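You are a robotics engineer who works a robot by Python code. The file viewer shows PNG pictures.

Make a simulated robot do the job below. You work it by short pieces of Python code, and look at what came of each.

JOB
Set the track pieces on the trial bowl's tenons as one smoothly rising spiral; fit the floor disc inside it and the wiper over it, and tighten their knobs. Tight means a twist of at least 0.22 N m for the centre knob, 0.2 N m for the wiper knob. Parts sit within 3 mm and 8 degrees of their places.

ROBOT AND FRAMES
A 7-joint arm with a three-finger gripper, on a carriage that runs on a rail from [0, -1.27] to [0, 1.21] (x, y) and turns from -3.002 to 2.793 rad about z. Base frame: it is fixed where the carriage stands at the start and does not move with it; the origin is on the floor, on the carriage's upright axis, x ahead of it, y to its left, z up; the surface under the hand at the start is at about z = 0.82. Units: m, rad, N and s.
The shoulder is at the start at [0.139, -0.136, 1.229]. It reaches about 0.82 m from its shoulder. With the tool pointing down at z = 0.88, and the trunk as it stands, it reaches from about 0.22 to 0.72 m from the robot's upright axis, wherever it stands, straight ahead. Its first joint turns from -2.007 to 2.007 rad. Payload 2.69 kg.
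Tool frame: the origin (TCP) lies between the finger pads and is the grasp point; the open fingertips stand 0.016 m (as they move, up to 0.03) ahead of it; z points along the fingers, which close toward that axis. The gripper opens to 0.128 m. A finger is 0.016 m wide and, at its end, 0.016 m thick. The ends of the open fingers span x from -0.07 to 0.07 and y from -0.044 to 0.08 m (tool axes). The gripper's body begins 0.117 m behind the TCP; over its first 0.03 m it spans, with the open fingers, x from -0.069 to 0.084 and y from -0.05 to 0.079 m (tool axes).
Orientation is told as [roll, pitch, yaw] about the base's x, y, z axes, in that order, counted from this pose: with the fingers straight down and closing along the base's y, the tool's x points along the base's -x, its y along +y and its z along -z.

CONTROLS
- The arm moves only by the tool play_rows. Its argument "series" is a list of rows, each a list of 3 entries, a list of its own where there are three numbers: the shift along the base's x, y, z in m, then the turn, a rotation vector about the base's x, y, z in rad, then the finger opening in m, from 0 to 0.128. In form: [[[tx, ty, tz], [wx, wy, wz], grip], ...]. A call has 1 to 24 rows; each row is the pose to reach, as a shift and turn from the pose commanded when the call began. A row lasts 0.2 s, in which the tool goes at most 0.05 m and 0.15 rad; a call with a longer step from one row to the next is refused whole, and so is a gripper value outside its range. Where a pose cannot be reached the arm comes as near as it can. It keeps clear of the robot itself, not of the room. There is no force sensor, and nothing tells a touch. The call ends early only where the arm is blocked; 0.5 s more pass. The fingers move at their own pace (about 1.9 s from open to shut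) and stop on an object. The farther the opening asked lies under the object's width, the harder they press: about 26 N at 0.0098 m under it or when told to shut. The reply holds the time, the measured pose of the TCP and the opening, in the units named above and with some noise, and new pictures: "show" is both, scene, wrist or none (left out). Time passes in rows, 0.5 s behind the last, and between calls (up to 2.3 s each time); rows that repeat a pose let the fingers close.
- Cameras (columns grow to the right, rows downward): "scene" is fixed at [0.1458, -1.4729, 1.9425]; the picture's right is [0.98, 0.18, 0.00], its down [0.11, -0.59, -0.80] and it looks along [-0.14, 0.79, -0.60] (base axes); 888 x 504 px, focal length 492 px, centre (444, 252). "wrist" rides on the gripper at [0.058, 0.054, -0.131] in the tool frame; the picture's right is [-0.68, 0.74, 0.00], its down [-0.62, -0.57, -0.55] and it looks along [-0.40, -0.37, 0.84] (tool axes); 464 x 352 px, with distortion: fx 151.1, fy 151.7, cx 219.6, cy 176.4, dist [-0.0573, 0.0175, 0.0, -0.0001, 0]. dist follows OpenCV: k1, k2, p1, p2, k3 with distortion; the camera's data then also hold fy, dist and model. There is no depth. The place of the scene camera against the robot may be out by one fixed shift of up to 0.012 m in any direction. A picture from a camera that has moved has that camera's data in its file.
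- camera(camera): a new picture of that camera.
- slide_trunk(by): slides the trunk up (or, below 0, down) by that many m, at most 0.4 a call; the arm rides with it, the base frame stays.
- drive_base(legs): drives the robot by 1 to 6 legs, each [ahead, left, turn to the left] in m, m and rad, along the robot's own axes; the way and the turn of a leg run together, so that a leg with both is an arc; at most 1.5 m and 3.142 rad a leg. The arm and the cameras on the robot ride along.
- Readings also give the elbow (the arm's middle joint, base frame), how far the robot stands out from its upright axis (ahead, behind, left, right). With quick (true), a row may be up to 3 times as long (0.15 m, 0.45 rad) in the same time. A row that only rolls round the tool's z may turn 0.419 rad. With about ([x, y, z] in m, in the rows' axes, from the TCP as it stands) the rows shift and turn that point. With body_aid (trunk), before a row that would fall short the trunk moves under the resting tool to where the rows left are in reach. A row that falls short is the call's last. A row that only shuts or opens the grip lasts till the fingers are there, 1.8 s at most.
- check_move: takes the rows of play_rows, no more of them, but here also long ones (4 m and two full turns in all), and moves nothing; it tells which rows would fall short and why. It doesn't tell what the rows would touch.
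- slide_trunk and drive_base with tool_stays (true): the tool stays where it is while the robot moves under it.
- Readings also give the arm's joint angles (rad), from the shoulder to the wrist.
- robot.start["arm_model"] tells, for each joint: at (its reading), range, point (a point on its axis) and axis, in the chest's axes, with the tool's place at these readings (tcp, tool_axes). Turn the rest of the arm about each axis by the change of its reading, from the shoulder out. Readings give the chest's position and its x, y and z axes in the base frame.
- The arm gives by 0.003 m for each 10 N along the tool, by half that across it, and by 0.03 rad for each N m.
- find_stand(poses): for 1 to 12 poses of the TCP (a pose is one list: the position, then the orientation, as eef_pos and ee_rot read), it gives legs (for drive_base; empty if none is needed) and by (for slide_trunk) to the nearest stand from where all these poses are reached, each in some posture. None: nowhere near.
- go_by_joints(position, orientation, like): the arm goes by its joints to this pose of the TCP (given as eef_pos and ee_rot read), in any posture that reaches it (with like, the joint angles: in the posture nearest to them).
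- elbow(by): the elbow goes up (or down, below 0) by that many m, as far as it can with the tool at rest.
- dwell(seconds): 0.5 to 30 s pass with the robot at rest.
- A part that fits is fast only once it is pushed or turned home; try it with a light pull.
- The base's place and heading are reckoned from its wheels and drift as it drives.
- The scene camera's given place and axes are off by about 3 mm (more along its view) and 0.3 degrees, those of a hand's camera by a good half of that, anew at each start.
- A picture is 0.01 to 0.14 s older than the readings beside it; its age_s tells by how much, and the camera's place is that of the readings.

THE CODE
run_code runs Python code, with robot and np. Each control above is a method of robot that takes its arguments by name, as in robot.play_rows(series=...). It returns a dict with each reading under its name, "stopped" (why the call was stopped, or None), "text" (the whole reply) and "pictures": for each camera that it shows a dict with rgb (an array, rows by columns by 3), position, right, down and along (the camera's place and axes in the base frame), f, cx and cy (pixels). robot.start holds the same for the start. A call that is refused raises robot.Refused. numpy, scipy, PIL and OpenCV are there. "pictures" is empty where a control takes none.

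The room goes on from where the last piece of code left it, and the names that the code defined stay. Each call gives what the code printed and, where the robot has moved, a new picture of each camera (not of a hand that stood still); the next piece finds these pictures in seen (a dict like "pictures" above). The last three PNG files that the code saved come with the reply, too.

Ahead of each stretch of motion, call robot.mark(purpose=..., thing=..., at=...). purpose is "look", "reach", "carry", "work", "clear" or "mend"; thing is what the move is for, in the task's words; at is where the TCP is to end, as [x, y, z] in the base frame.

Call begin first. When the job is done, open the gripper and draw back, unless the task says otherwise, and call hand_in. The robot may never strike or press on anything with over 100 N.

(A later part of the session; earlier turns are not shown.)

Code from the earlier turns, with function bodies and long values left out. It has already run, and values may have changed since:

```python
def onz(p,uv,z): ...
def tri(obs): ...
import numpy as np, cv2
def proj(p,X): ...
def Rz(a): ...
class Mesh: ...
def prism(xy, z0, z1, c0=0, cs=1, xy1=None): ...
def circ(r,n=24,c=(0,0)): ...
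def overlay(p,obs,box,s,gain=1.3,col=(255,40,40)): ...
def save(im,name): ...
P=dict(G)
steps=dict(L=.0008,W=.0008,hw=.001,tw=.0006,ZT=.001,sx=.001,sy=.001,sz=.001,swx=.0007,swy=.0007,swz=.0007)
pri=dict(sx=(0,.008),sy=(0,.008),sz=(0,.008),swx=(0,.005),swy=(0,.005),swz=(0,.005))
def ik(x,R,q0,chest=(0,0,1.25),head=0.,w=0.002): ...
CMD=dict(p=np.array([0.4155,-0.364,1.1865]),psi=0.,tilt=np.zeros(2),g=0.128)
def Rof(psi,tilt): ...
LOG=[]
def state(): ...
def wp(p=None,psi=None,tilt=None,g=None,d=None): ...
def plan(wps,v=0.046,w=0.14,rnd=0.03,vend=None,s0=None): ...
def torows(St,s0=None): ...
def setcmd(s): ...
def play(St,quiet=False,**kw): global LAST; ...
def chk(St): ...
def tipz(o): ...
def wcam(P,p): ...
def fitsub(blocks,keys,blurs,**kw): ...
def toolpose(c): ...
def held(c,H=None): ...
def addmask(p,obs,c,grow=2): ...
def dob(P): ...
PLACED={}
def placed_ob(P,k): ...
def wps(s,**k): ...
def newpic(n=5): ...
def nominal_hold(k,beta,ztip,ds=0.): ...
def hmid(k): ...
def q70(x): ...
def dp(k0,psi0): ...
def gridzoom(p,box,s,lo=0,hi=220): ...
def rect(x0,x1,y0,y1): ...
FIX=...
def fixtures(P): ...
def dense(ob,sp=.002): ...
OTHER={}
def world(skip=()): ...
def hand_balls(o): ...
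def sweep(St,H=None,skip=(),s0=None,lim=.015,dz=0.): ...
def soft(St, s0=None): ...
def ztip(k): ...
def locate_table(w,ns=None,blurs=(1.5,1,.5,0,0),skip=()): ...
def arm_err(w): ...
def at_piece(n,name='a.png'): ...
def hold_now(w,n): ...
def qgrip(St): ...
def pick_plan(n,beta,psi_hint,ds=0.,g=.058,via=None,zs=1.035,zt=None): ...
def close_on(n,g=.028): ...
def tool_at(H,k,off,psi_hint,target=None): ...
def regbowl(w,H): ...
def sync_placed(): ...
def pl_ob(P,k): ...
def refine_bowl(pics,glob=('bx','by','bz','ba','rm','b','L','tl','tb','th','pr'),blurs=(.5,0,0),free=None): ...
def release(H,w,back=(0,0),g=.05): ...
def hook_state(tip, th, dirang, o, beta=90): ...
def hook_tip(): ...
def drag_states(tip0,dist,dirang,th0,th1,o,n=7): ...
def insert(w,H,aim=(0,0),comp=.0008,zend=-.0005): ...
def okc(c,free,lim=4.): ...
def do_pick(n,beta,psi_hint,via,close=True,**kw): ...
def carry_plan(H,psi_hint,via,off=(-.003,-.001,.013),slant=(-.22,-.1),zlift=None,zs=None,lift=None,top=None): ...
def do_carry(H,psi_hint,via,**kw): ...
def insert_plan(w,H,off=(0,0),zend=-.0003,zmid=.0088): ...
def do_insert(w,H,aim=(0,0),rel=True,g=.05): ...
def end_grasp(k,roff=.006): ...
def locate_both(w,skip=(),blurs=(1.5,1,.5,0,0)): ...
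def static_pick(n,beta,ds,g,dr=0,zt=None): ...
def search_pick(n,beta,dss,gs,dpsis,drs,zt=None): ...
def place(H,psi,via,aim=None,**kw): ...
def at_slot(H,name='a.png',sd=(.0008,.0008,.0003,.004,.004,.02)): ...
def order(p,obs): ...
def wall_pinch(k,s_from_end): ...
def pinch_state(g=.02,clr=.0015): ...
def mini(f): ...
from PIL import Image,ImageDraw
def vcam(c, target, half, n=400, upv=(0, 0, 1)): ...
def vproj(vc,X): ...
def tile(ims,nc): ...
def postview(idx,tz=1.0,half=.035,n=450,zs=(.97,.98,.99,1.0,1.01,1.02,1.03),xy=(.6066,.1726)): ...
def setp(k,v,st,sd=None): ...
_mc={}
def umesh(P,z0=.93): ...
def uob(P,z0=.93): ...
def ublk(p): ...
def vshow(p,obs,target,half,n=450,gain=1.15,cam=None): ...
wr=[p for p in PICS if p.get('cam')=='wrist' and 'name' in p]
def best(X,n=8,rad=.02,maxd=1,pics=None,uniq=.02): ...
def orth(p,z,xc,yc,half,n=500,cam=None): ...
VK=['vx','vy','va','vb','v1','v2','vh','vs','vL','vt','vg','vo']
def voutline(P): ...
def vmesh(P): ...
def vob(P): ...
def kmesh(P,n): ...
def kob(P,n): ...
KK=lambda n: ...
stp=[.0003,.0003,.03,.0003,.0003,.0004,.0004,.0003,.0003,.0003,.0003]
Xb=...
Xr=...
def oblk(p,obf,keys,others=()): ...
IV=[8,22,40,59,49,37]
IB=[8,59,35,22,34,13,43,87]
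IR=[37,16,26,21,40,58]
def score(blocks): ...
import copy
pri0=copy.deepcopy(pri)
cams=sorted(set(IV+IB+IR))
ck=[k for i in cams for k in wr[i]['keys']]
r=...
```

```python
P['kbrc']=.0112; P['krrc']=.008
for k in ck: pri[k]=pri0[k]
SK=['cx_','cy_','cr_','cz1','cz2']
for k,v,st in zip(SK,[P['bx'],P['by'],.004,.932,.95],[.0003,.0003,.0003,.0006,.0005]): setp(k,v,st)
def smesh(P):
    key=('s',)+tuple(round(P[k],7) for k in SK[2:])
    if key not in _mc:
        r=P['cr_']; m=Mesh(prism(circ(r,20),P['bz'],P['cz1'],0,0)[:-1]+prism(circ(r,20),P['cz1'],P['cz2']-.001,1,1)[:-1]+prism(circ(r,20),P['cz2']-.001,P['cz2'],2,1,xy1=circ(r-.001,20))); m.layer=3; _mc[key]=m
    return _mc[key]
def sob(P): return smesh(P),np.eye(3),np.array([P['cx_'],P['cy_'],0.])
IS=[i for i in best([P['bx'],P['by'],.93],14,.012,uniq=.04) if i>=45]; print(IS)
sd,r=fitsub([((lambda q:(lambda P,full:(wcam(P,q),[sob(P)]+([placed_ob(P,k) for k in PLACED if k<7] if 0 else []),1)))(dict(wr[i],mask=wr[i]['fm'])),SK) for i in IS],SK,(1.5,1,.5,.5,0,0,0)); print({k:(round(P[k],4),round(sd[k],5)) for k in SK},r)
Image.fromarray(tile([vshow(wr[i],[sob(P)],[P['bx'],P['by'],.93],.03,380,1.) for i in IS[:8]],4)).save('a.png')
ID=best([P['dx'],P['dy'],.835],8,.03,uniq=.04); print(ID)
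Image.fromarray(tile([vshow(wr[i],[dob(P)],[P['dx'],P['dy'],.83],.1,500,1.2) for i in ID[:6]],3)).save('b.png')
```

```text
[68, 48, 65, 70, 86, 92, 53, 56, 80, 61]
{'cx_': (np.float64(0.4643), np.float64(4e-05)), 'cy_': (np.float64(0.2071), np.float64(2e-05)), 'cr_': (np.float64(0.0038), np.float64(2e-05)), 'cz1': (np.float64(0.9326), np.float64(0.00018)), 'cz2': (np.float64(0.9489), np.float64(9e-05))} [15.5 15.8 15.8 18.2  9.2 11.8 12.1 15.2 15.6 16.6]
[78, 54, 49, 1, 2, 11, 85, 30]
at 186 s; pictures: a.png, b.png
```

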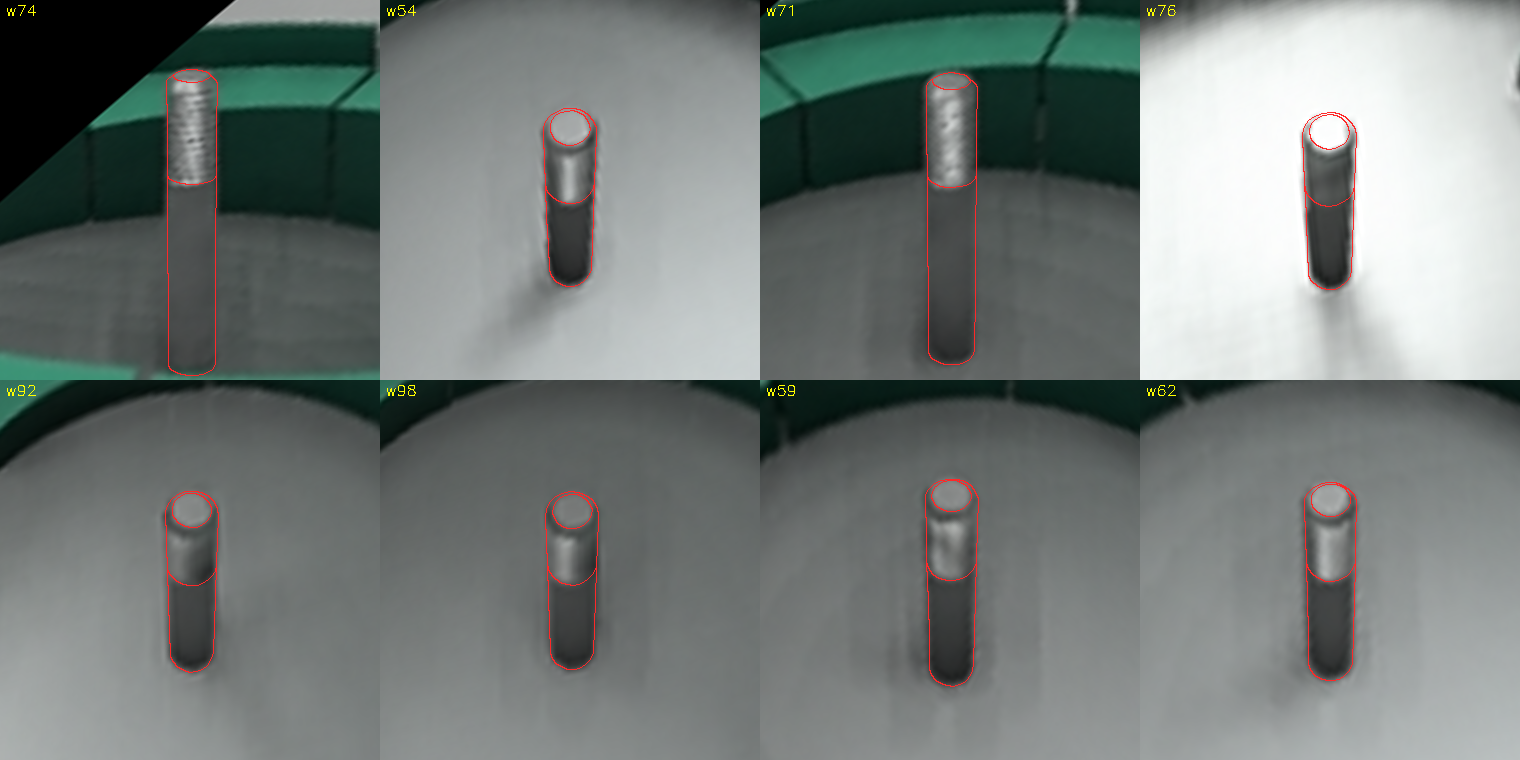

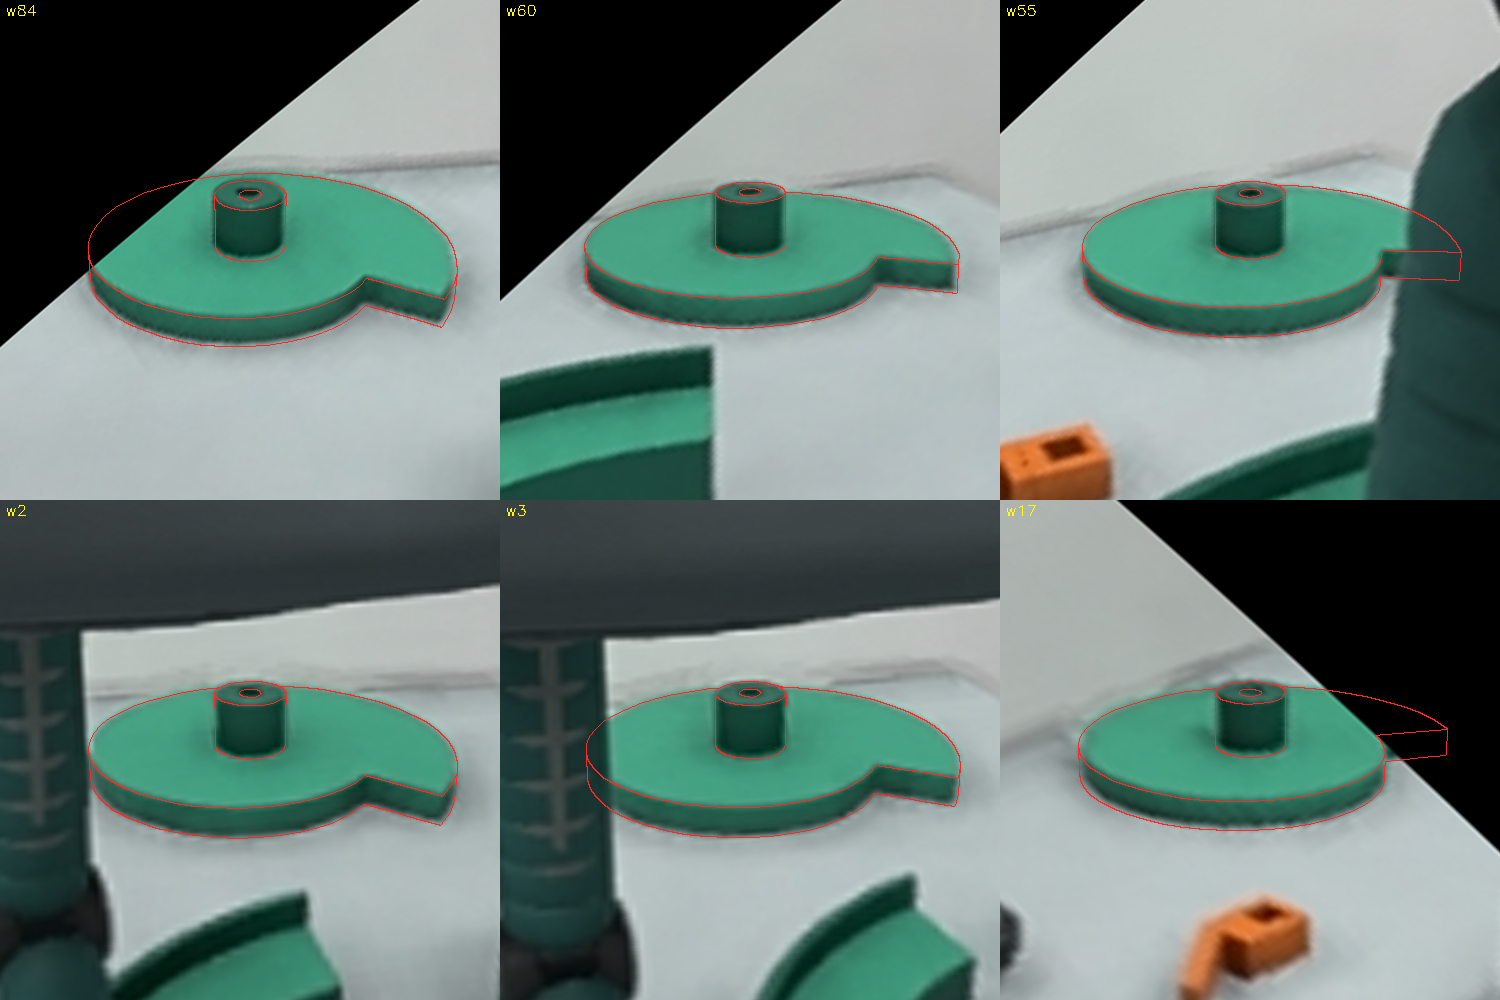

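```python
FIX[2]=sob(P)
mini(chk); mini(Rof); mini(torows); mini(setcmd); print(robot.start['arm_model']); print(LAST.keys()); print({k:v for k,v in LAST.items() if k not in('pictures',)})
```

```text
chk : np array St ()1 =>St; np unique np round np linspace 0 len St ()1 1 - min 24 len St ()1 ()2 ()3 ()1 astype int ()1 ()1 =>ix; robot check_move torows St, ix [] ()1 ('series',) ()1 'text' [] return_value 

Rof : rv tilt 0 [] tilt 1 [] 0 blist3 ()1 Ryaw psi ()1 @ return_value 

torows : s0 jif_not_none state ()0 jump_forward s0 =>s0; Rof s0 3 [] s0 4 6 binary_slice ()2 =>Ra; blist0 =>rows; St get_iter extended_arg for_iter =>s; Rot from_matrix Rof s 3 [] s 4 6 binary_slice ()2 Ra T @ ()1 as_rotvec ()0 =>w; abs s 3 [] s0 3 [] - ()1 2.5 bool(>) jif_false w 2 [] s 3 [] s0 3 [] - * 0 bool(<) jif_false w 1 2 np pi * np linalg norm w ()1 / - * =>w; rows append s None 3 binary_slice s0 None 3 binary_slice - get_iter x swap blist0 swap get_iter for_iter =>x; round float x ()1 5 ()2 list_append jump_backward end_for ; swap =>x; w get_iter x swap blist0 swap get_iter for_iter =>x; round float x ()1 5 ()2 list_append jump_backward end_for ; swap =>x; round float np clip s 6 [] 0 0.128 ()3 ()1 5 ()2 blist3 ()1 ; extended_arg jump_backward end_for ; rows return_value swap ; swap =>x; reraise swap ; swap =>x; reraise 

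setcmd : CMD update np array s None 3 binary_slice ()1 float s 3 [] ()1 np array s 4 6 binary_slice ()1 float s 6 [] ()1 ('p', 'psi', 'tilt', 'g') ()4 ; return_const 

{'at': [1.04702, -0.35779, 0.33406, 1.56783, -0.42481, 1.47079, -1.11422], 'range': [[-1.95477, 1.95477], [-2.35619, 2.35619], [-0.31416, 2.70526], [0.03491, 2.56563], [-2.86234, 2.86234], [-2.86234, 2.86234], [-3.00197, 3.00197]], 'point': [[0.06, 0.0, -0.1], [0.1385, -0.136, -0.02], [0.1385, -0.136, 0.0], [0.2368, -0.2169, 0.2598], [0.3, -0.269, 0.2688], [0.4157, -0.3644, 0.2173], [0.4157, -0.3644, 0.1473]], 'axis': [[0.0, 0.0, -1.0], [0.0, 0.0, -1.0], [0.636, 0.7717, 0.0], [0.636, 0.7717, 0.0], [0.7298, -0.6015, -0.325], [0.7773, 0.3818, -0.5001], [0.0001, 0.0, -1.0]], 'slides': [False, False, False, False, False, False, False], 'tcp': [0.4157, -0.3644, -0.0627], 'tool_axes': [[-1.0, 0.0, -0.0001], [0.0, 1.0, 0.0], [0.0001, 0.0, -1.0]]}
dict_keys(['stopped', 'text', 'time_s', 'eef_pos', 'ee_rot', 'opening', 'joint angles', 'elbow', "joints allow a turn about the tool's z of", 'trunk travel left (down, up)', 'robot x, y, heading', 'stands out', 'chest position', 'chest axes', 'pictures'])
{'stopped': None, 'text': "time_s: 185.7\neef_pos: [0.4982, 0.086, 0.9869]\nee_rot: [0.001, -0.002, 0.326]\nopening: 0.0495\njoint angles: [0.731, -1.265, 0.634, 1.824, -0.204, 0.792, 0.002]\nelbow: [0.3471, -0.0052, 1.4246]\njoints allow a turn about the tool's z of: [2.967, -2.967]\ntrunk travel left (down, up): [-0.831, 0.159]\nrobot x, y, heading: [0.0013, -0.0029, 0.001]\nstands out: [0.561, 0.219, 1.42, 1.48]\nchest position: [-0.0002, -0.0003, 1.2145]\nchest axes: [[1.0, 0.0, 0.0001], [0.0, 1.0, 0.0], [-0.0001, 0.0, 1.0]]", 'time_s': 185.7, 'eef_pos': [0.4982, 0.086, 0.9869], 'ee_rot': [0.001, -0.002, 0.326], 'opening':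 0.0495, 'joint angles': [0.731, -1.265, 0.634, 1.824, -0.204, 0.792, 0.002], 'elbow': [0.3471, -0.0052, 1.4246], "joints allow a turn about the tool's z of": [2.967, -2.967], 'trunk travel left (down, up)': [-0.831, 0.159], 'robot x, y, heading': [0.0013, -0.0029, 0.001], 'stands out': [0.561, 0.219, 1.42, 1.48], 'chest position': [-0.0002, -0.0003, 1.2145], 'chest axes': [[1.0, 0.0, 0.0001], [0.0, 1.0, 0.0], [-0.0001, 0.0, 1.0]]}
at 186 s; pictures: none, as the robot has not moved
```

```python
def leanvec(xy,th,base=(0,0)):
    d=np.array(xy)-np.array([.06+base[0],base[1]]); d/=np.linalg.norm(d)
    # tool z gets a component along +d (top leans toward robot)
    return np.array([d[1],-d[0]])*th
R_=Rof(0,leanvec((.8,0),.3)); print(R_[:,2])
qs=np.array([.6,-.2,1.2,.6,-.3,1.2,0.])
for nm,xy,z in [('disc',(P['dx'],P['dy']),.866),('black',(P['kbx'],P['kby']),.853),('red',(P['krx'],P['kry']),.853),('wiper',(P['vx'],P['vy']),.853)]:
    for by in (0,xy[1]):
        for cz in (1.25,1.2,1.15,1.1):
            for th in np.arange(0,.8,.02):
                q,e,er=ik([*xy,z],Rof(0,leanvec(xy,th,(0,by))),qs,(0,by,cz),w=1e-4)
                if e<2e-4 and er<.002: break
            print(nm,round(by,2),cz,'lean deg',round(np.degrees(th),1),q.round(2))
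```

```text
[ 0.2955  0.     -0.9553]
disc 0 1.25 lean deg 26.4 [ 0.43 -0.11  1.67  0.34 -0.22  0.78 -0.51]
disc 0 1.2 lean deg 24.1 [ 0.46 -0.15  1.55  0.39 -0.26  0.92 -0.54]
disc 0 1.15 lean deg 22.9 [ 0.45 -0.14  1.44  0.4  -0.3   1.05 -0.59]
disc 0 1.1 lean deg 22.9 [ 0.45 -0.14  1.34  0.41 -0.33  1.16 -0.62]
disc -0.27 1.25 lean deg 14.9 [ 0.   -0.    1.67  0.27 -0.3   1.1  -0.3 ]
disc -0.27 1.2 lean deg 13.8 [ 0.13 -0.17  1.51  0.4  -0.33  1.16 -0.27]
disc -0.27 1.15 lean deg 12.6 [ 0.07 -0.09  1.43  0.36 -0.38  1.34 -0.35]
disc -0.27 1.1 lean deg 12.6 [ 0.   -0.    1.37  0.27 -0.44  1.51 -0.44]
black 0 1.25 lean deg 9.2 [ 0.22 -0.17  1.61  0.44 -0.31  1.1  -0.34]
black 0 1.2 lean deg 6.9 [ 0.19 -0.12  1.52  0.4  -0.37  1.29 -0.42]
black 0 1.15 lean deg 5.7 [ 0.14 -0.07  1.45  0.35 -0.43  1.48 -0.5 ]
black 0 1.1 lean deg 5.7 [ 0.11 -0.02  1.38  0.3  -0.49  1.64 -0.58]
black -0.06 1.25 lean deg 8.0 [ 0.08 -0.1   1.64  0.37 -0.32  1.17 -0.29]
black -0.06 1.2 lean deg 5.7 [-0.    0.    1.58  0.27 -0.4   1.41 -0.4 ]
black -0.06 1.15 lean deg 5.7 [ 0.13 -0.17  1.41  0.44 -0.41  1.41 -0.36]
black -0.06 1.1 lean deg 5.7 [ 0.11 -0.15  1.32  0.43 -0.45  1.54 -0.42]
red 0 1.25 lean deg 0.0 [ 0.02 -0.12  1.62  0.38 -0.38  1.34 -0.27]
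red 0 1.2 lean deg 0.0 [ 0.15 -0.3   1.45  0.56 -0.38  1.34 -0.23]
red 0 1.15 lean deg 0.0 [ 0.18 -0.34  1.33  0.62 -0.4   1.42 -0.25]
red 0 1.1 lean deg 0.0 [ 0.17 -0.31  1.23  0.62 -0.45  1.54 -0.3 ]
red 0.05 1.25 lean deg 0.0 [ 0.13 -0.17  1.6   0.44 -0.36  1.3  -0.32]
red 0.05 1.2 lean deg 0.0 [ 0.24 -0.31  1.43  0.6  -0.37  1.31 -0.3 ]
red 0.05 1.15 lean deg 0.0 [ 0.26 -0.34  1.31  0.66 -0.4   1.39 -0.32]
red 0.05 1.1 lean deg 0.0 [ 0.25 -0.32  1.21  0.66 -0.44  1.51 -0.37]
wiper 0 1.25 lean deg 0.0 [ 0.42 -0.28  1.52  0.61 -0.32  1.18 -0.46]
wiper 0 1.2 lean deg 0.0 [ 0.47 -0.35  1.37  0.73 -0.33  1.22 -0.46]
wiper 0 1.15 lean deg 0.0 [ 0.49 -0.37  1.25  0.79 -0.36  1.3  -0.48]
wiper 0 1.1 lean deg 0.0 [ 0.47 -0.35  1.15  0.79 -0.41  1.42 -0.53]
wiper -0.13 1.25 lean deg 0.0 [ 0.35 -0.46  1.48  0.72 -0.3   1.1  -0.19]
wiper -0.13 1.2 lean deg 0.0 [ 0.4  -0.52  1.34  0.81 -0.32  1.16 -0.2 ]
wiper -0.13 1.15 lean deg 0.0 [ 0.4  -0.53  1.22  0.86 -0.35  1.25 -0.22]
wiper -0.13 1.1 lean deg 0.0 [ 0.39 -0.51  1.12  0.87 -0.39  1.37 -0.27]
at 186 s; pictures: none, as the robot has not moved
```

```python
for by in (-.10,-.12,-.14,-.16):
    out=[]
    for nm,xy,z in [('disc',(P['dx'],P['dy']),.868),('black',(P['kbx'],P['kby']),.853),('red',(P['krx'],P['kry']),.853),('wiper',(P['vx'],P['vy']),.853),('post',(P['ux'],P['uy']),1.06)]:
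        o=[]
        for cz in (1.2,1.15):
            for th in np.arange(0,.8,.01):
                q,e,er=ik([*xy,z],Rof(0,leanvec(xy,th,(0,by))),qs,(0,by,cz),w=1e-4)
                if e<2e-4 and er<.002: break
            o.append(round(float(np.degrees(th)),1))
        out.append((nm,o))
    print(by,out)
print([(round(l[1]['chest position'][2],3),l[0][:3].round(2)) for l in LOG[-22:]])
```

```text
-0.1 [('disc', [17.2, 16.6]), ('black', [6.3, 5.2]), ('red', [1.1, 0.0]), ('wiper', [0.0, 0.0]), ('post', [0.0, 0.0])]
-0.12 [('disc', [16.6, 15.5]), ('black', [6.3, 5.7]), ('red', [1.7, 1.1]), ('wiper', [0.0, 0.0]), ('post', [0.0, 0.0])]
-0.14 [('disc', [15.5, 14.9]), ('black', [6.9, 5.7]), ('red', [2.9, 2.3]), ('wiper', [0.0, 0.0]), ('post', [0.0, 0.0])]
-0.16 [('disc', [14.9, 14.3]), ('black', [7.4, 6.3]), ('red', [4.0, 3.4]), ('wiper', [0.0, 0.0]), ('post', [0.0, 0.0])]
[(1.212, array([ 0.3 , -0.35,  0.89])), (1.212, array([ 0.3 , -0.35,  0.89])), (1.215, array([0.58, 0.24, 0.99])), (1.215, array([0.57, 0.24, 0.97])), (1.215, array([0.57, 0.24, 0.97])), (1.214, array([ 0.44, -0.28,  0.9 ])), (1.214, array([ 0.44, -0.28,  0.9 ])), (1.214, array([0.58, 0.17, 0.99])), (1.214, array([0.58, 0.18, 0.97])), (1.214, array([0.58, 0.18, 0.97])), (1.217, array([ 0.61, -0.34,  0.9 ])), (1.217, array([ 0.61, -0.34,  0.9 ])), (1.211, array([0.55, 0.12, 1.  ])), (1.211, array([0.55, 0.12, 0.98])), (1.211, array([0.55, 0.12, 0.98])), (1.211, array([ 0.4 , -0.19,  0.91])), (1.211, array([ 0.4 , -0.19,  0.91])), (1.215, array([0.5 , 0.08, 1.  ])), (1.215, array([0.5 , 0.09, 0.99])), (1.214, array([0.5 , 0.09, 0.99])), (1.214, array([0.5 , 0.09, 0.99])), (1.214, array([0.5 , 0.09, 0.99]))]
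at 186 s; pictures: none, as the robot has not moved
```

```python
OTHER['disc']=dob(P); OTHER['wiper']=vob(P); OTHER['black']=kob(P,'kb'); OTHER['red']=kob(P,'kr')
s=state()
St=plan([wp([s[0],s[1],1.035]),wp([.585,.02,1.04],.85)],rnd=.025); print(sweep(St),chk(St)); print(St[:,:4].round(3))
robot.mark(purpose='reach',thing='floor disc',at=[.802,-.2656,.868])
play(St)
b0=np.array(LAST['robot x, y, heading']); e0=np.array(LAST['eef_pos'])
r=robot.drive_base(legs=[[0,-.22,0]]); print(r['text']); LAST=r
print(np.array(r['robot x, y, heading'])-b0,np.array(r['eef_pos'])-e0)
```

```text
{'p15': 2.7, 'p14': 8.1} every row is in reach
[[0.498 0.089 1.007 0.327]
 [0.512 0.078 1.035 0.409]
 [0.533 0.061 1.037 0.535]
 [0.554 0.045 1.038 0.661]
 [0.575 0.028 1.039 0.787]
 [0.585 0.02  1.04  0.85 ]]
t 187.5 cmd [0.585 0.02  1.04 ] psi 0.850 | meas-cmd mm [ 1.9 -2.1  2.4] rot [ 0.002  0.004 -0.   ] open 0.0495 q [0.646, -0.916, 0.658, 1.492, -0.316, 1.166, -0.899] 
time_s: 189.7
eef_pos: [0.5874, -0.1973, 1.0418]
ee_rot: [0.003, 0.002, 0.85]
opening: 0.0495
joint angles: [0.648, -0.92, 0.658, 1.496, -0.316, 1.162, -0.895]
elbow: [0.3799, -0.2565, 1.4212]
trunk travel left (down, up): [-0.831, 0.159]
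robot x, y, heading: [-0.0022, -0.2133, -0.003]
stands out: [0.657, 0.219, 1.636, 1.264]
chest position: [-0.001, -0.2145, 1.2143]
chest axes: [[1.0, -0.0001, 0.0], [0.0001, 1.0, -0.0003], [0.0, 0.0003, 1.0]]
[-0.0035 -0.2104 -0.004 ] [ 0.0005 -0.2152 -0.0006]
at 190 s; pictures: scene, wrist
```

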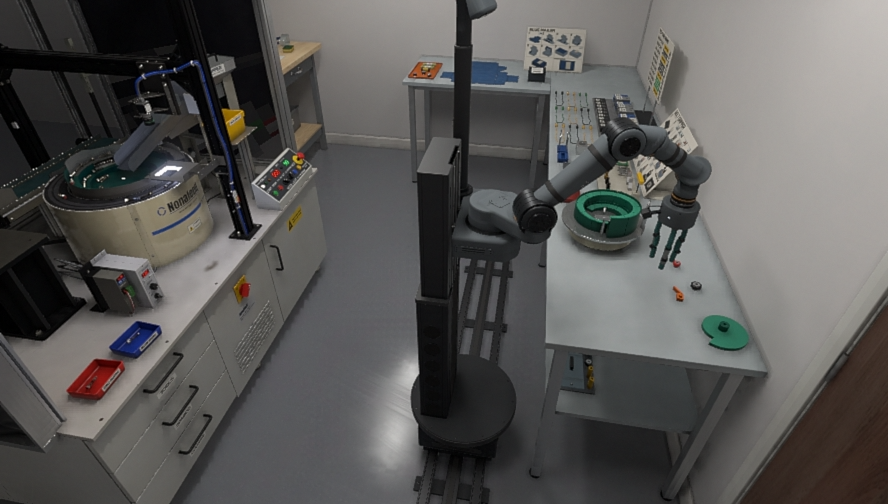

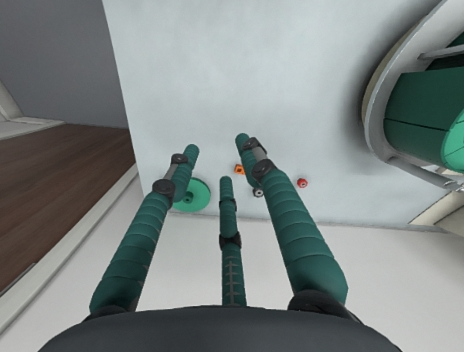

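```python
CMD['p']=CMD['p']+np.array([0,-.215,0]); LOG.append((state(),{k:v for k,v in r.items() if k!='pictures'}))
ODO=np.zeros(3); _newpic=newpic
def newpic(n=5):
    w=_newpic(n)
    for k,d in zip(w['keys'][:3],ODO): P[k]=float(d); pri[k]=(float(d),pri[k][1])
    return w
PARTS={'disc':lambda P:dob(P),'wiper':lambda P:vob(P),'black':lambda P:kob(P,'kb'),'red':lambda P:kob(P,'kr')}
def visible(w,X,m=8):
    c=wcam(P,w); d=np.array(X)-c['position']
    if d@c['along']<.03 or d@c['along']/np.linalg.norm(d)<.45: return False
    u=proj(c,np.array(X)); return m<u[0]<464-m and m<u[1]<305
def locate_parts(w,names,bowl=False,blurs=(2,1.5,1,.5,0,0),H=None):
    v=dict(w); v['mask']=w['fm'].copy()
    if H is not None: addmask(v,[held(wcam(P,w),H)],wcam(P,w),3)
    bl=[((lambda f:(lambda P,full:(wcam(P,v),[f(P)],1)))(PARTS[n]),w['keys']) for n in names if visible(w,PARTS[n](P)[2])]
    if bowl:
        c=wcam(P,w); u=dict(v); u['mask']=v['mask'].copy(); addmask(u,FIX,c,2); obs=[placed_ob(P,k) for k in PLACED]; obs=[o for o in obs if (o[2]-c['position'])@c['along']>.04]
        bl.append((lambda P,full:(wcam(P,u),obs,len(obs)),w['keys']))
    sd,r=fitsub(bl,w['keys'],blurs); print('cam corr',np.round([P[k]*1000 for k in w['keys']],1),'sd',np.round([sd[k]*1000 for k in w['keys']],1),r)
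w=newpic(); pri[w['keys'][1]]=(0,.01)
locate_parts(w,list(PARTS),bowl=True); arm_err(w)
c=wcam(P,w); c.pop('mask',None); save(overlay(c,[f(P) for f in PARTS.values()]+[placed_ob(P,k) for k in range(7,16)],(150,40,464,240),5),'a.png')
```

```text
cam corr [-1.8 -1.6  0.3  5.9 -1.   0.8] sd [0.4 0.3 0.2 0.7 1.  0.8] [ 5.9 10.3 22.6  9.6  5.6]
vision-cmd mm [ 0.6 -2.6  0.8] mrad [ 5.6  0.  -0.1]
at 190 s; pictures: a.png
```

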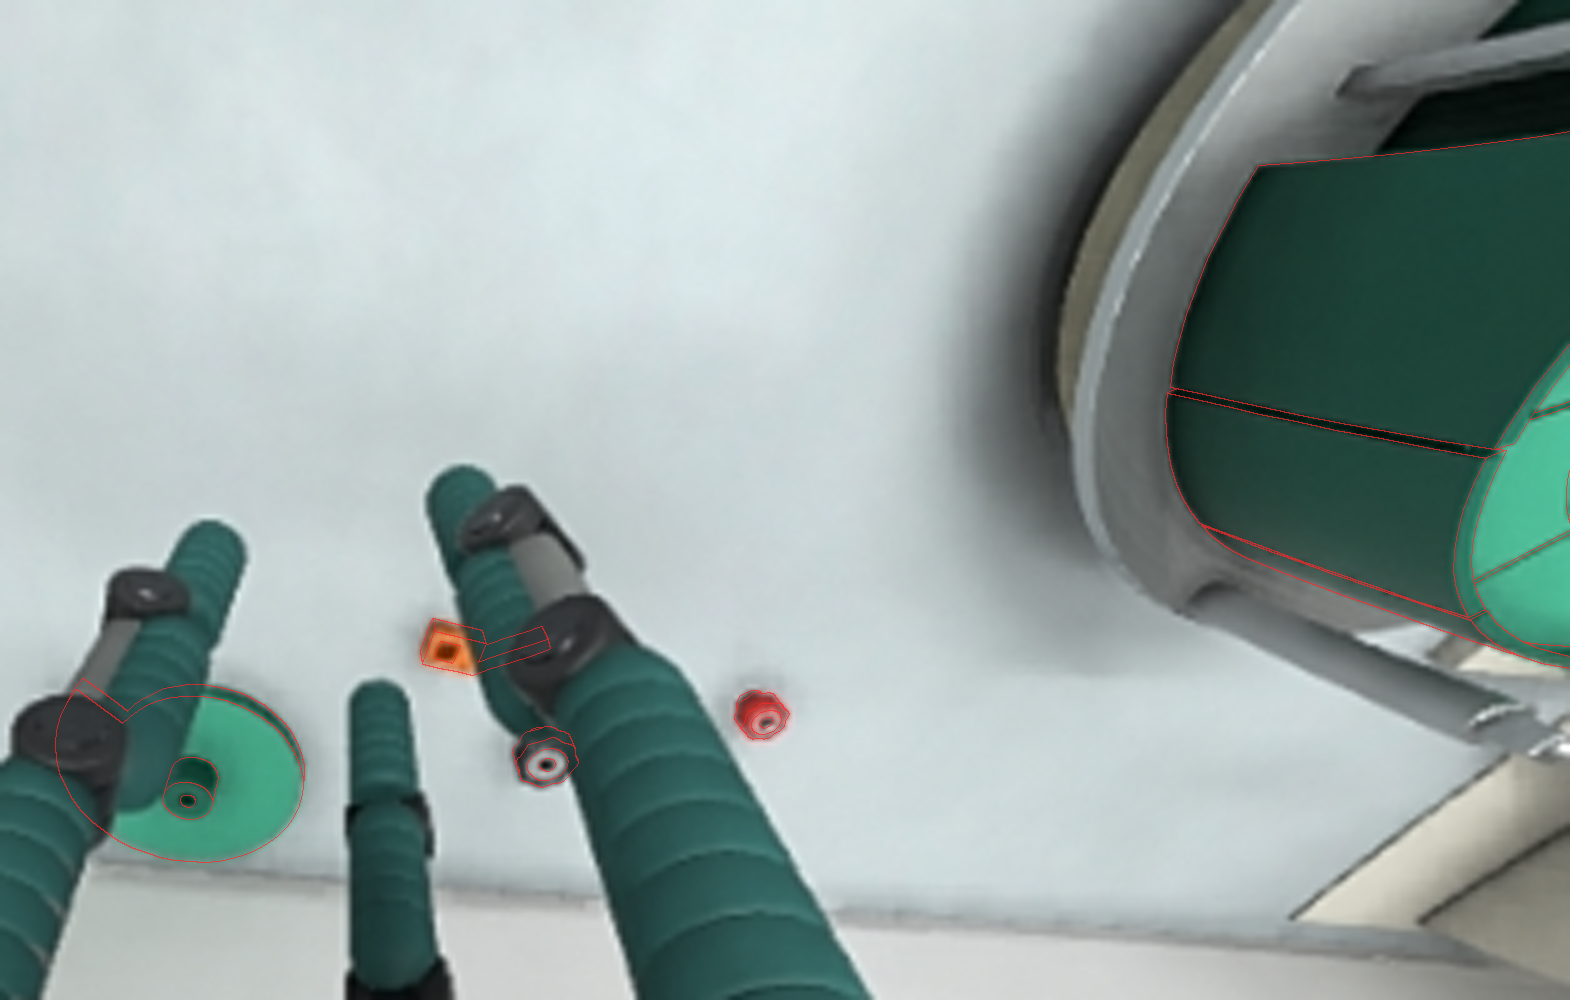

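```python
CMD['p']=CMD['p']+np.array([0,-.0015,0]); ODO[:]=[0,-.0015,0]; BASE=np.array([0,-.216])
def lean_state(xy,th,psi,o,zfloor,zc,dirv):
    tilt=np.array([dirv[1],-dirv[0]])*th; R=Rof(psi,tilt); rp=o/2+.008; tz=tipz(o)
    low=min((R@np.array([(rp+.004*s)*np.cos(a),(rp+.004*s)*np.sin(a),tz-.004]))[2] for a in np.radians([90,-30,210]) for s in(1,-1))-.004
    zT=zfloor-low; l=(zc-zT)/R[2,2]
    return np.r_[np.array(xy)-R[:2,2]*l,zT,psi,tilt,o]
hub=np.array([P['dx'],P['dy']]); dv=hub-[.06,BASE[1]]; dv/=np.linalg.norm(dv); psiD=np.arctan2(dv[1],dv[0])+np.pi/2
zf=P['ZT']+P['td']+.002; zc=P['ZT']+.025; TH=.29
sA=lean_state(hub,TH,psiD,.048,zf,zc,dv); sH=sA.copy(); sH[:3]+=[-dv[0]*.004,-dv[1]*.004,.03]; sH2=sH.copy(); sH2[:3]+=[-.012,0,.04]
St=soft(plan([wps(sH2),wps(sH)],rnd=.03))
drag=[lean_state(hub-dv*.085*f,TH*(1-f),psiD,.034,zf,zc,dv) for f in np.linspace(0,1,6)]
print(np.round(sA,4)); print(np.round(drag,4)); print(sweep(np.vstack([St,sA])),chk(np.vstack([St,sA,drag])))
for s in [sH,sA]+drag: print(ik(s[:3],Rof(s[3],s[4:6]),qs+[0,0,0,0,0,0,-1.5],(0,BASE[1],1.214),w=1e-4))
```

```text
[ 0.7938 -0.265   0.8734  1.5041 -0.0193 -0.2894  0.048 ]
[[ 0.7944 -0.265   0.8713  1.5041 -0.0193 -0.2894  0.034 ]
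 [ 0.7793 -0.264   0.87    1.5041 -0.0155 -0.2315  0.034 ]
 [ 0.7641 -0.263   0.8687  1.5041 -0.0116 -0.1736  0.034 ]
 [ 0.7487 -0.262   0.8673  1.5041 -0.0077 -0.1157  0.034 ]
 [ 0.7331 -0.2609  0.8657  1.5041 -0.0039 -0.0579  0.034 ]
 [ 0.7173 -0.2599  0.8641  1.5041 -0.     -0.      0.034 ]]
{'disc': 3.0, 'table': 14.6} every row is in reach
(array([ 0.3901, -0.4225,  1.2941,  0.8043, -0.2724,  0.8795, -1.6769]), np.float64(2.4142993980779596e-08), np.float64(2.8320363966458196e-07))
(array([ 0.4271, -0.4691,  1.4268,  0.6343, -0.2876,  0.9242, -1.6803]), np.float64(1.0176395343040601e-08), np.float64(1.9151239426803368e-07))
(array([ 0.4203, -0.4602,  1.4353,  0.6244, -0.2872,  0.9258, -1.6833]), np.float64(1.0799949945002784e-08), np.float64(1.767524865875852e-07))
(array([ 0.4073, -0.4435,  1.4228,  0.64  , -0.2953,  0.9906, -1.7138]), np.float64(8.539092525843573e-09), np.float64(1.2541908207234347e-07))
(array([ 0.3535, -0.3744,  1.3938,  0.6981, -0.2938,  1.0243, -1.7461]), np.float64(2.5263163000435774e-08), np.float64(1.3201030365538152e-07))
(array([ 0.3755, -0.4026,  1.4066,  0.6645, -0.3168,  1.1191, -1.7736]), np.float64(1.1387441451544607e-08), np.float64(1.0302364799259597e-07))
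(array([ 0.3562, -0.3777,  1.4018,  0.6762, -0.3294,  1.1808, -1.803 ]), np.float64(2.5311779523078868e-08), np.float64(1.7666243613536777e-07))
(array([ 0.3447, -0.3628,  1.4033,  0.678 , -0.3454,  1.2473, -1.8315]), np.float64(2.7462262611708042e-08), np.float64(2.5107242549896174e-07))
at 190 s; pictures: scene, wrist
```

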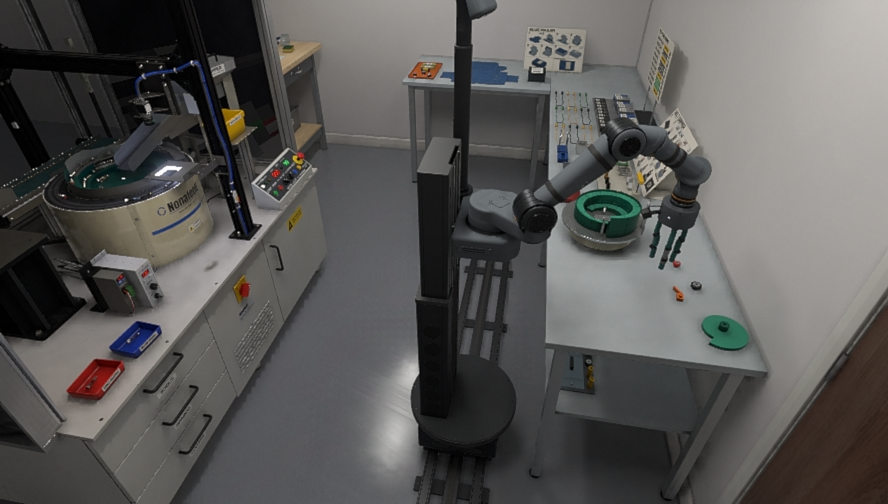

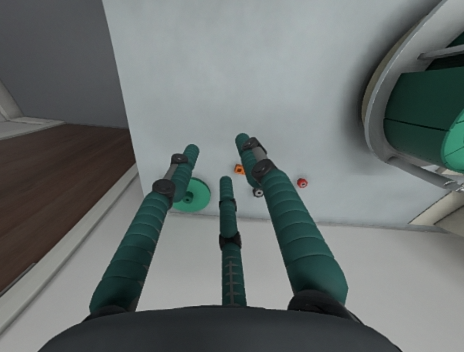

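```python
sA=lean_state(hub,TH,psiD,.05,zf,zc,dv); sH=sA.copy(); sH[:3]+=[-dv[0]*.001,0,.008]; sH2=sH.copy(); sH2[:3]+=[-.012,0,.055]
St=soft(plan([wps(sH2),wps(sH)],rnd=.03)); print(sweep(St),len(St))
robot.mark(purpose='reach',thing='floor disc',at=[float(x) for x in sA[:3]])
play(St)
w=newpic(); locate_parts(w,list(PARTS)); arm_err(w)
c=wcam(P,w); c.pop('mask',None); save(overlay(c,[f(P) for f in PARTS.values() if visible(w,f(P)[2])],(100,40,364,260),5),'a.png')
```

```text
{'disc': 11.0} 8
t 191.6 cmd [ 0.7927 -0.265   0.8817] psi 1.504 | meas-cmd mm [-0.1 -1.8  1.1] rot [-0.001  0.004 -0.   ] open 0.0495 q [0.374, -0.398, 1.375, 0.712, -0.278, 0.901, -1.689] 
cam corr [-1.2 -0.8 -1.   1.7 -2.1 -1.8] sd [0.2 0.2 0.2 0.7 1.2 0.5] [ 4.8  7.8 15.2 15. ]
vision-cmd mm [-0.2 -0.9  0.4] mrad [ 2.4  0.4 -4.4]
at 192 s; pictures: scene, wrist, a.png
```

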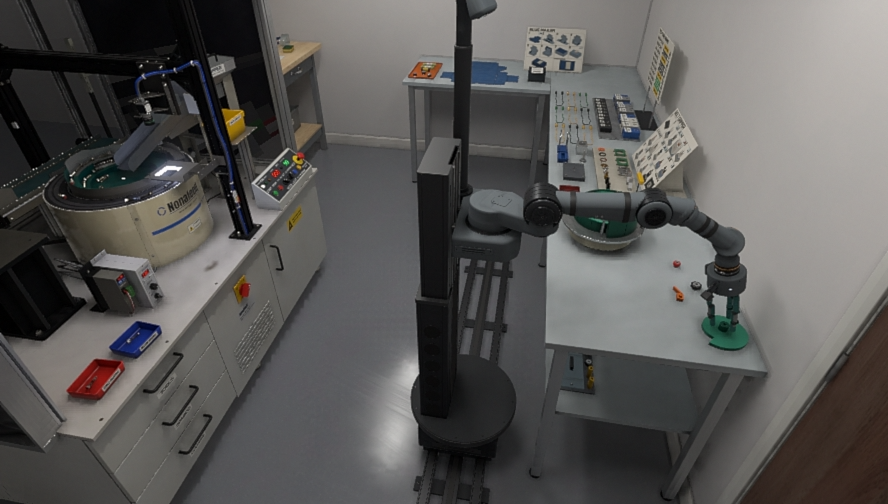

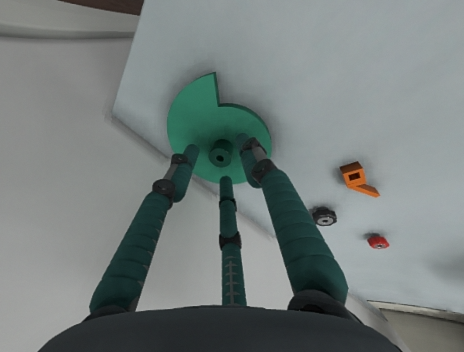

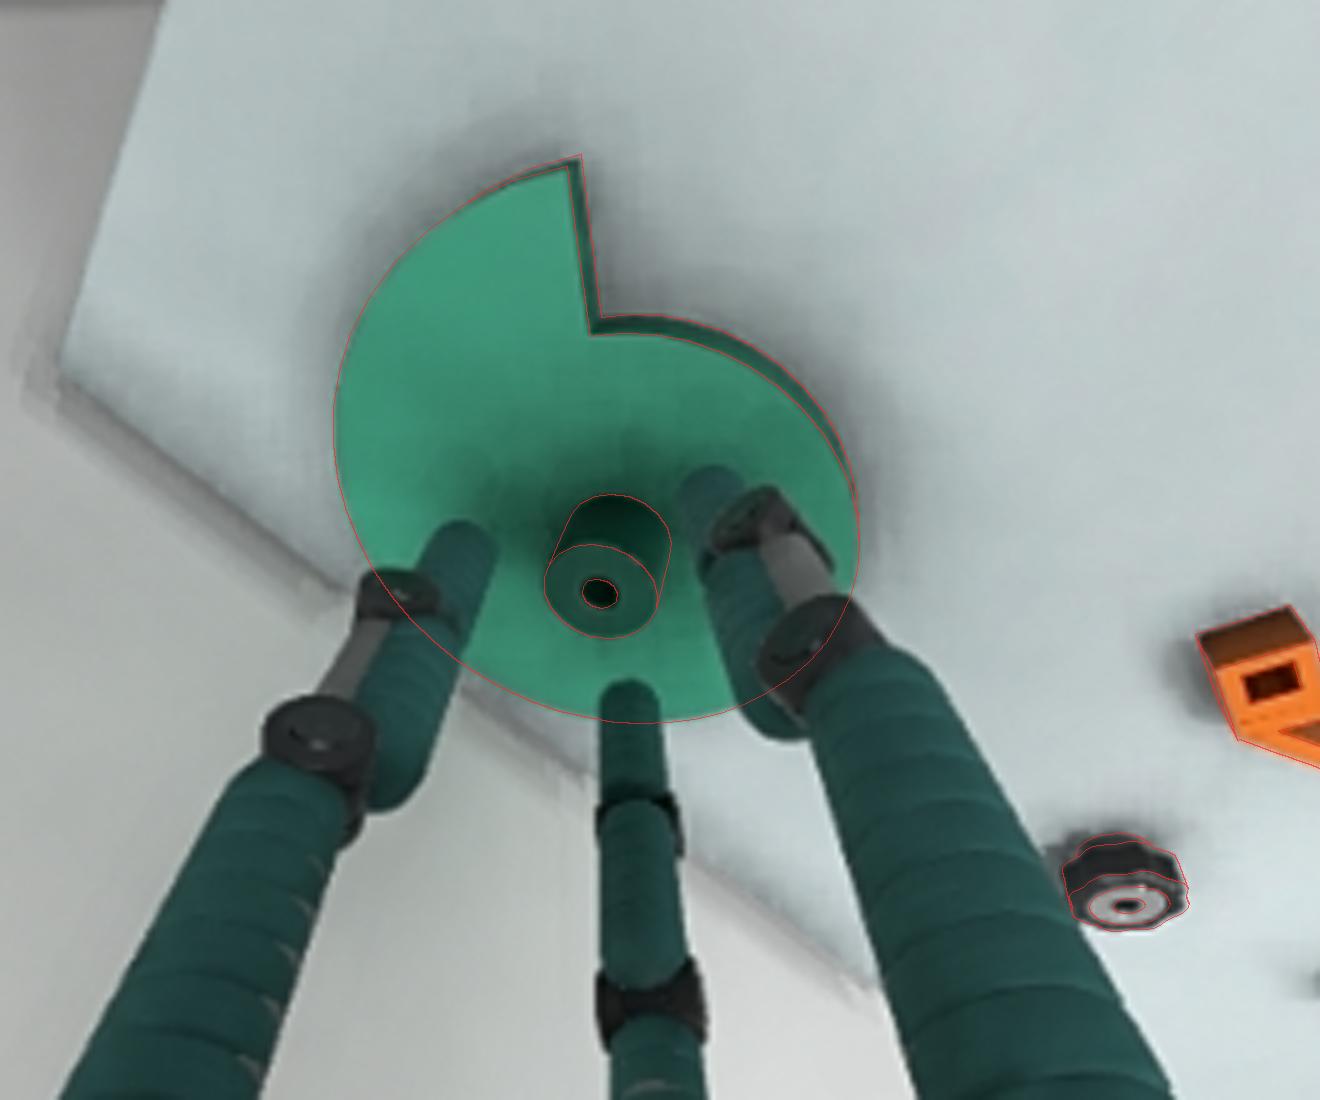

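```python
WD_=[w]
dl=lambda f,o=.034:lean_state(hub+[0,.0009]-dv*.085*f,TH*(1-f),psiD,o,zf,zc,dv)
s1=lean_state(hub+[0,.0009],TH,psiD,.046,zf,zc,dv); s1[6]=.034
St=np.array([s1,dl(0)]+[dl(f) for f in(.06,.24,.48,.72,.92,1.)])
robot.mark(purpose='work',thing='floor disc',at=[float(x) for x in St[-1,:3]])
play(St)
w=newpic(); locate_parts(w,['wiper','black','red']); arm_err(w)
Rt,tt=toolpose(wcam(P,w)); D0={k:P[k] for k in('dx','dy','da')}
P['dx'],P['dy']=tt[:2]+dv*.003
def dfit(w,keys=('dx','dy','da'),blurs=(3,2,1.5,1,.5,0,0)):
    v=dict(w); v['mask']=w['fm'].copy(); return fitsub([(lambda P,full:(wcam(P,v),[dob(P)],1),list(keys))],list(keys),blurs)
c=wcam(P,w); c.pop('mask',None); save(overlay(c,[dob(P)],(100,20,364,240),5),'a.png'); print(steps['dx'],steps['da'],[pri.get(k) for k in('dx','dy','da')])
```

```text
t 193.5 cmd [ 0.7173 -0.259   0.8641] psi 1.504 | meas-cmd mm [ 2.5 -2.   1.9] rot [-0.002 -0.002 -0.002] open 0.0335 q [0.281, -0.278, 1.382, 0.717, -0.339, 1.223, -1.843] 
cam corr [-0.3 -1.3  0.1  0.3  0.9  0.6] sd [0.8 0.9 0.9 2.7 3.1 3. ] [7.2 0.  0. ]
vision-cmd mm [ 0.9 -1.4  1.6] mrad [ 0.4 -2.5 -1.2]
0.001 0.015 [None, None, None]
at 194 s; pictures: scene, wrist, a.png
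```

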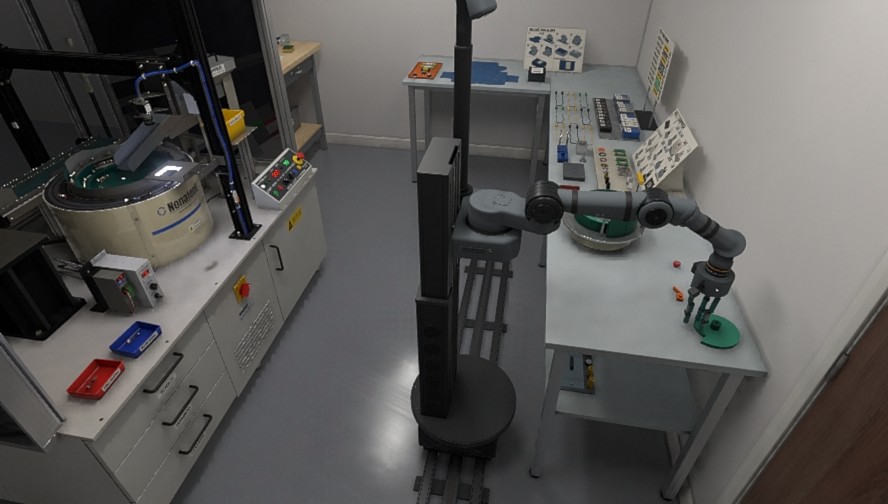

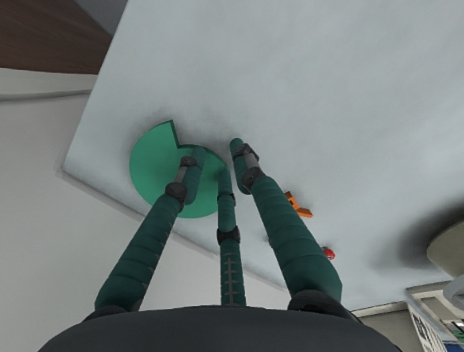

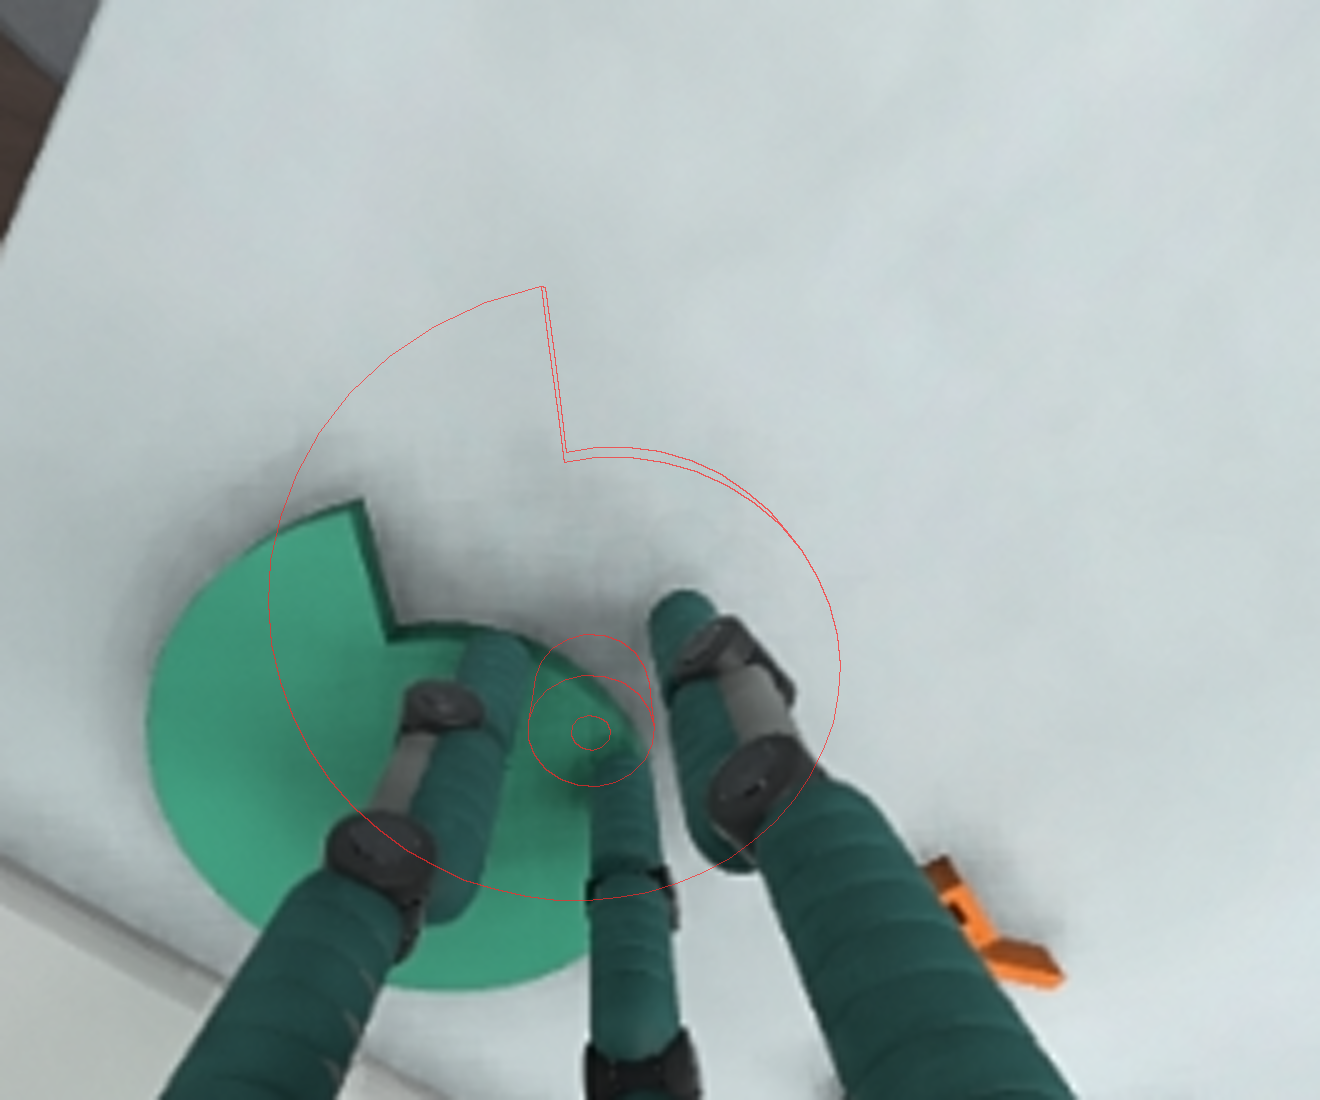

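```python
c=wcam(P,w); a1=onz(c,np.array([100+388/5-.4,20+642/5-.4]),P['ZT']+P['td']); a2=onz(c,np.array([100+350/5-.4,20+508/5-.4]),P['ZT']+P['td']); d=(a2-a1)[:2]; d/=np.linalg.norm(d)
P['da']=np.arctan2(d[1],d[0]); P['dx'],P['dy']=a1[:2]-d*P['rd']; print(P['dx'],P['dy'],P['da'])
print(dfit(w)); print(P['dx'],P['dy'],P['da']); OTHER['disc']=dob(P)
c.pop('mask',None); save(overlay(c,[dob(P)],(100,70,300,240),6),'a.png')
hub=np.array([P['dx'],P['dy']]); print(np.linalg.norm(hub-[.06,BASE[1]]))
for th in (.08,.1,.12,.14,.16): 
    s=lean_state(hub,th,psiD,.045,zf,zc,dv); print(th,s.round(4),ik(s[:3],Rof(s[3],s[4:6]),qs+[0,0,0,0,0,0,-1.5],(0,BASE[1],1.214),w=1e-4))
```

```text
0.7783993030250431 -0.2633745318492343 -2.2618324021096923
({'dx': np.float64(0.00014553010812201622), 'dy': np.float64(0.00014539940032272172), 'da': np.float64(0.0034861487210306632)}, array([5.1], dtype=float32))
0.7791378352342238 -0.2634493795404925 -2.2642915468646514
0.7207015121977636
0.08 [ 0.7774 -0.2633  0.8669  1.5041 -0.0053 -0.0798  0.045 ] (array([ 0.0656,  0.0003,  1.5798,  0.2714, -0.3907,  1.3776, -1.9606]), np.float64(0.006609028760665556), np.float64(0.044762979211545366))
0.1 [ 0.7769 -0.2633  0.8676  1.5041 -0.0067 -0.0998  0.045 ] (array([ 0.0655,  0.0003,  1.5795,  0.2714, -0.3883,  1.371 , -1.9582]), np.float64(0.004499843729662756), np.float64(0.030434487611561145))
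0.12 [ 0.7764 -0.2633  0.8682  1.5041 -0.008  -0.1197  0.045 ] (array([ 0.0655,  0.0003,  1.5792,  0.2715, -0.3859,  1.3642, -1.9558]), np.float64(0.002379010136631515), np.float64(0.01606717593024866))
0.14 [ 0.7759 -0.2632  0.8688  1.5041 -0.0093 -0.1397  0.045 ] (array([ 0.0656,  0.0001,  1.5788,  0.2719, -0.3835,  1.3573, -1.9533]), np.float64(0.00024646115011217064), np.float64(0.0016621736330243695))
0.16 [ 0.7753 -0.2632  0.8694  1.5041 -0.0107 -0.1596  0.045 ] (array([ 0.2318, -0.2161,  1.4912,  0.4692, -0.3391,  1.1997, -1.845 ]), np.float64(1.4181806997623596e-07), np.float64(9.590833960009503e-07))
at 194 s; pictures: a.png
```

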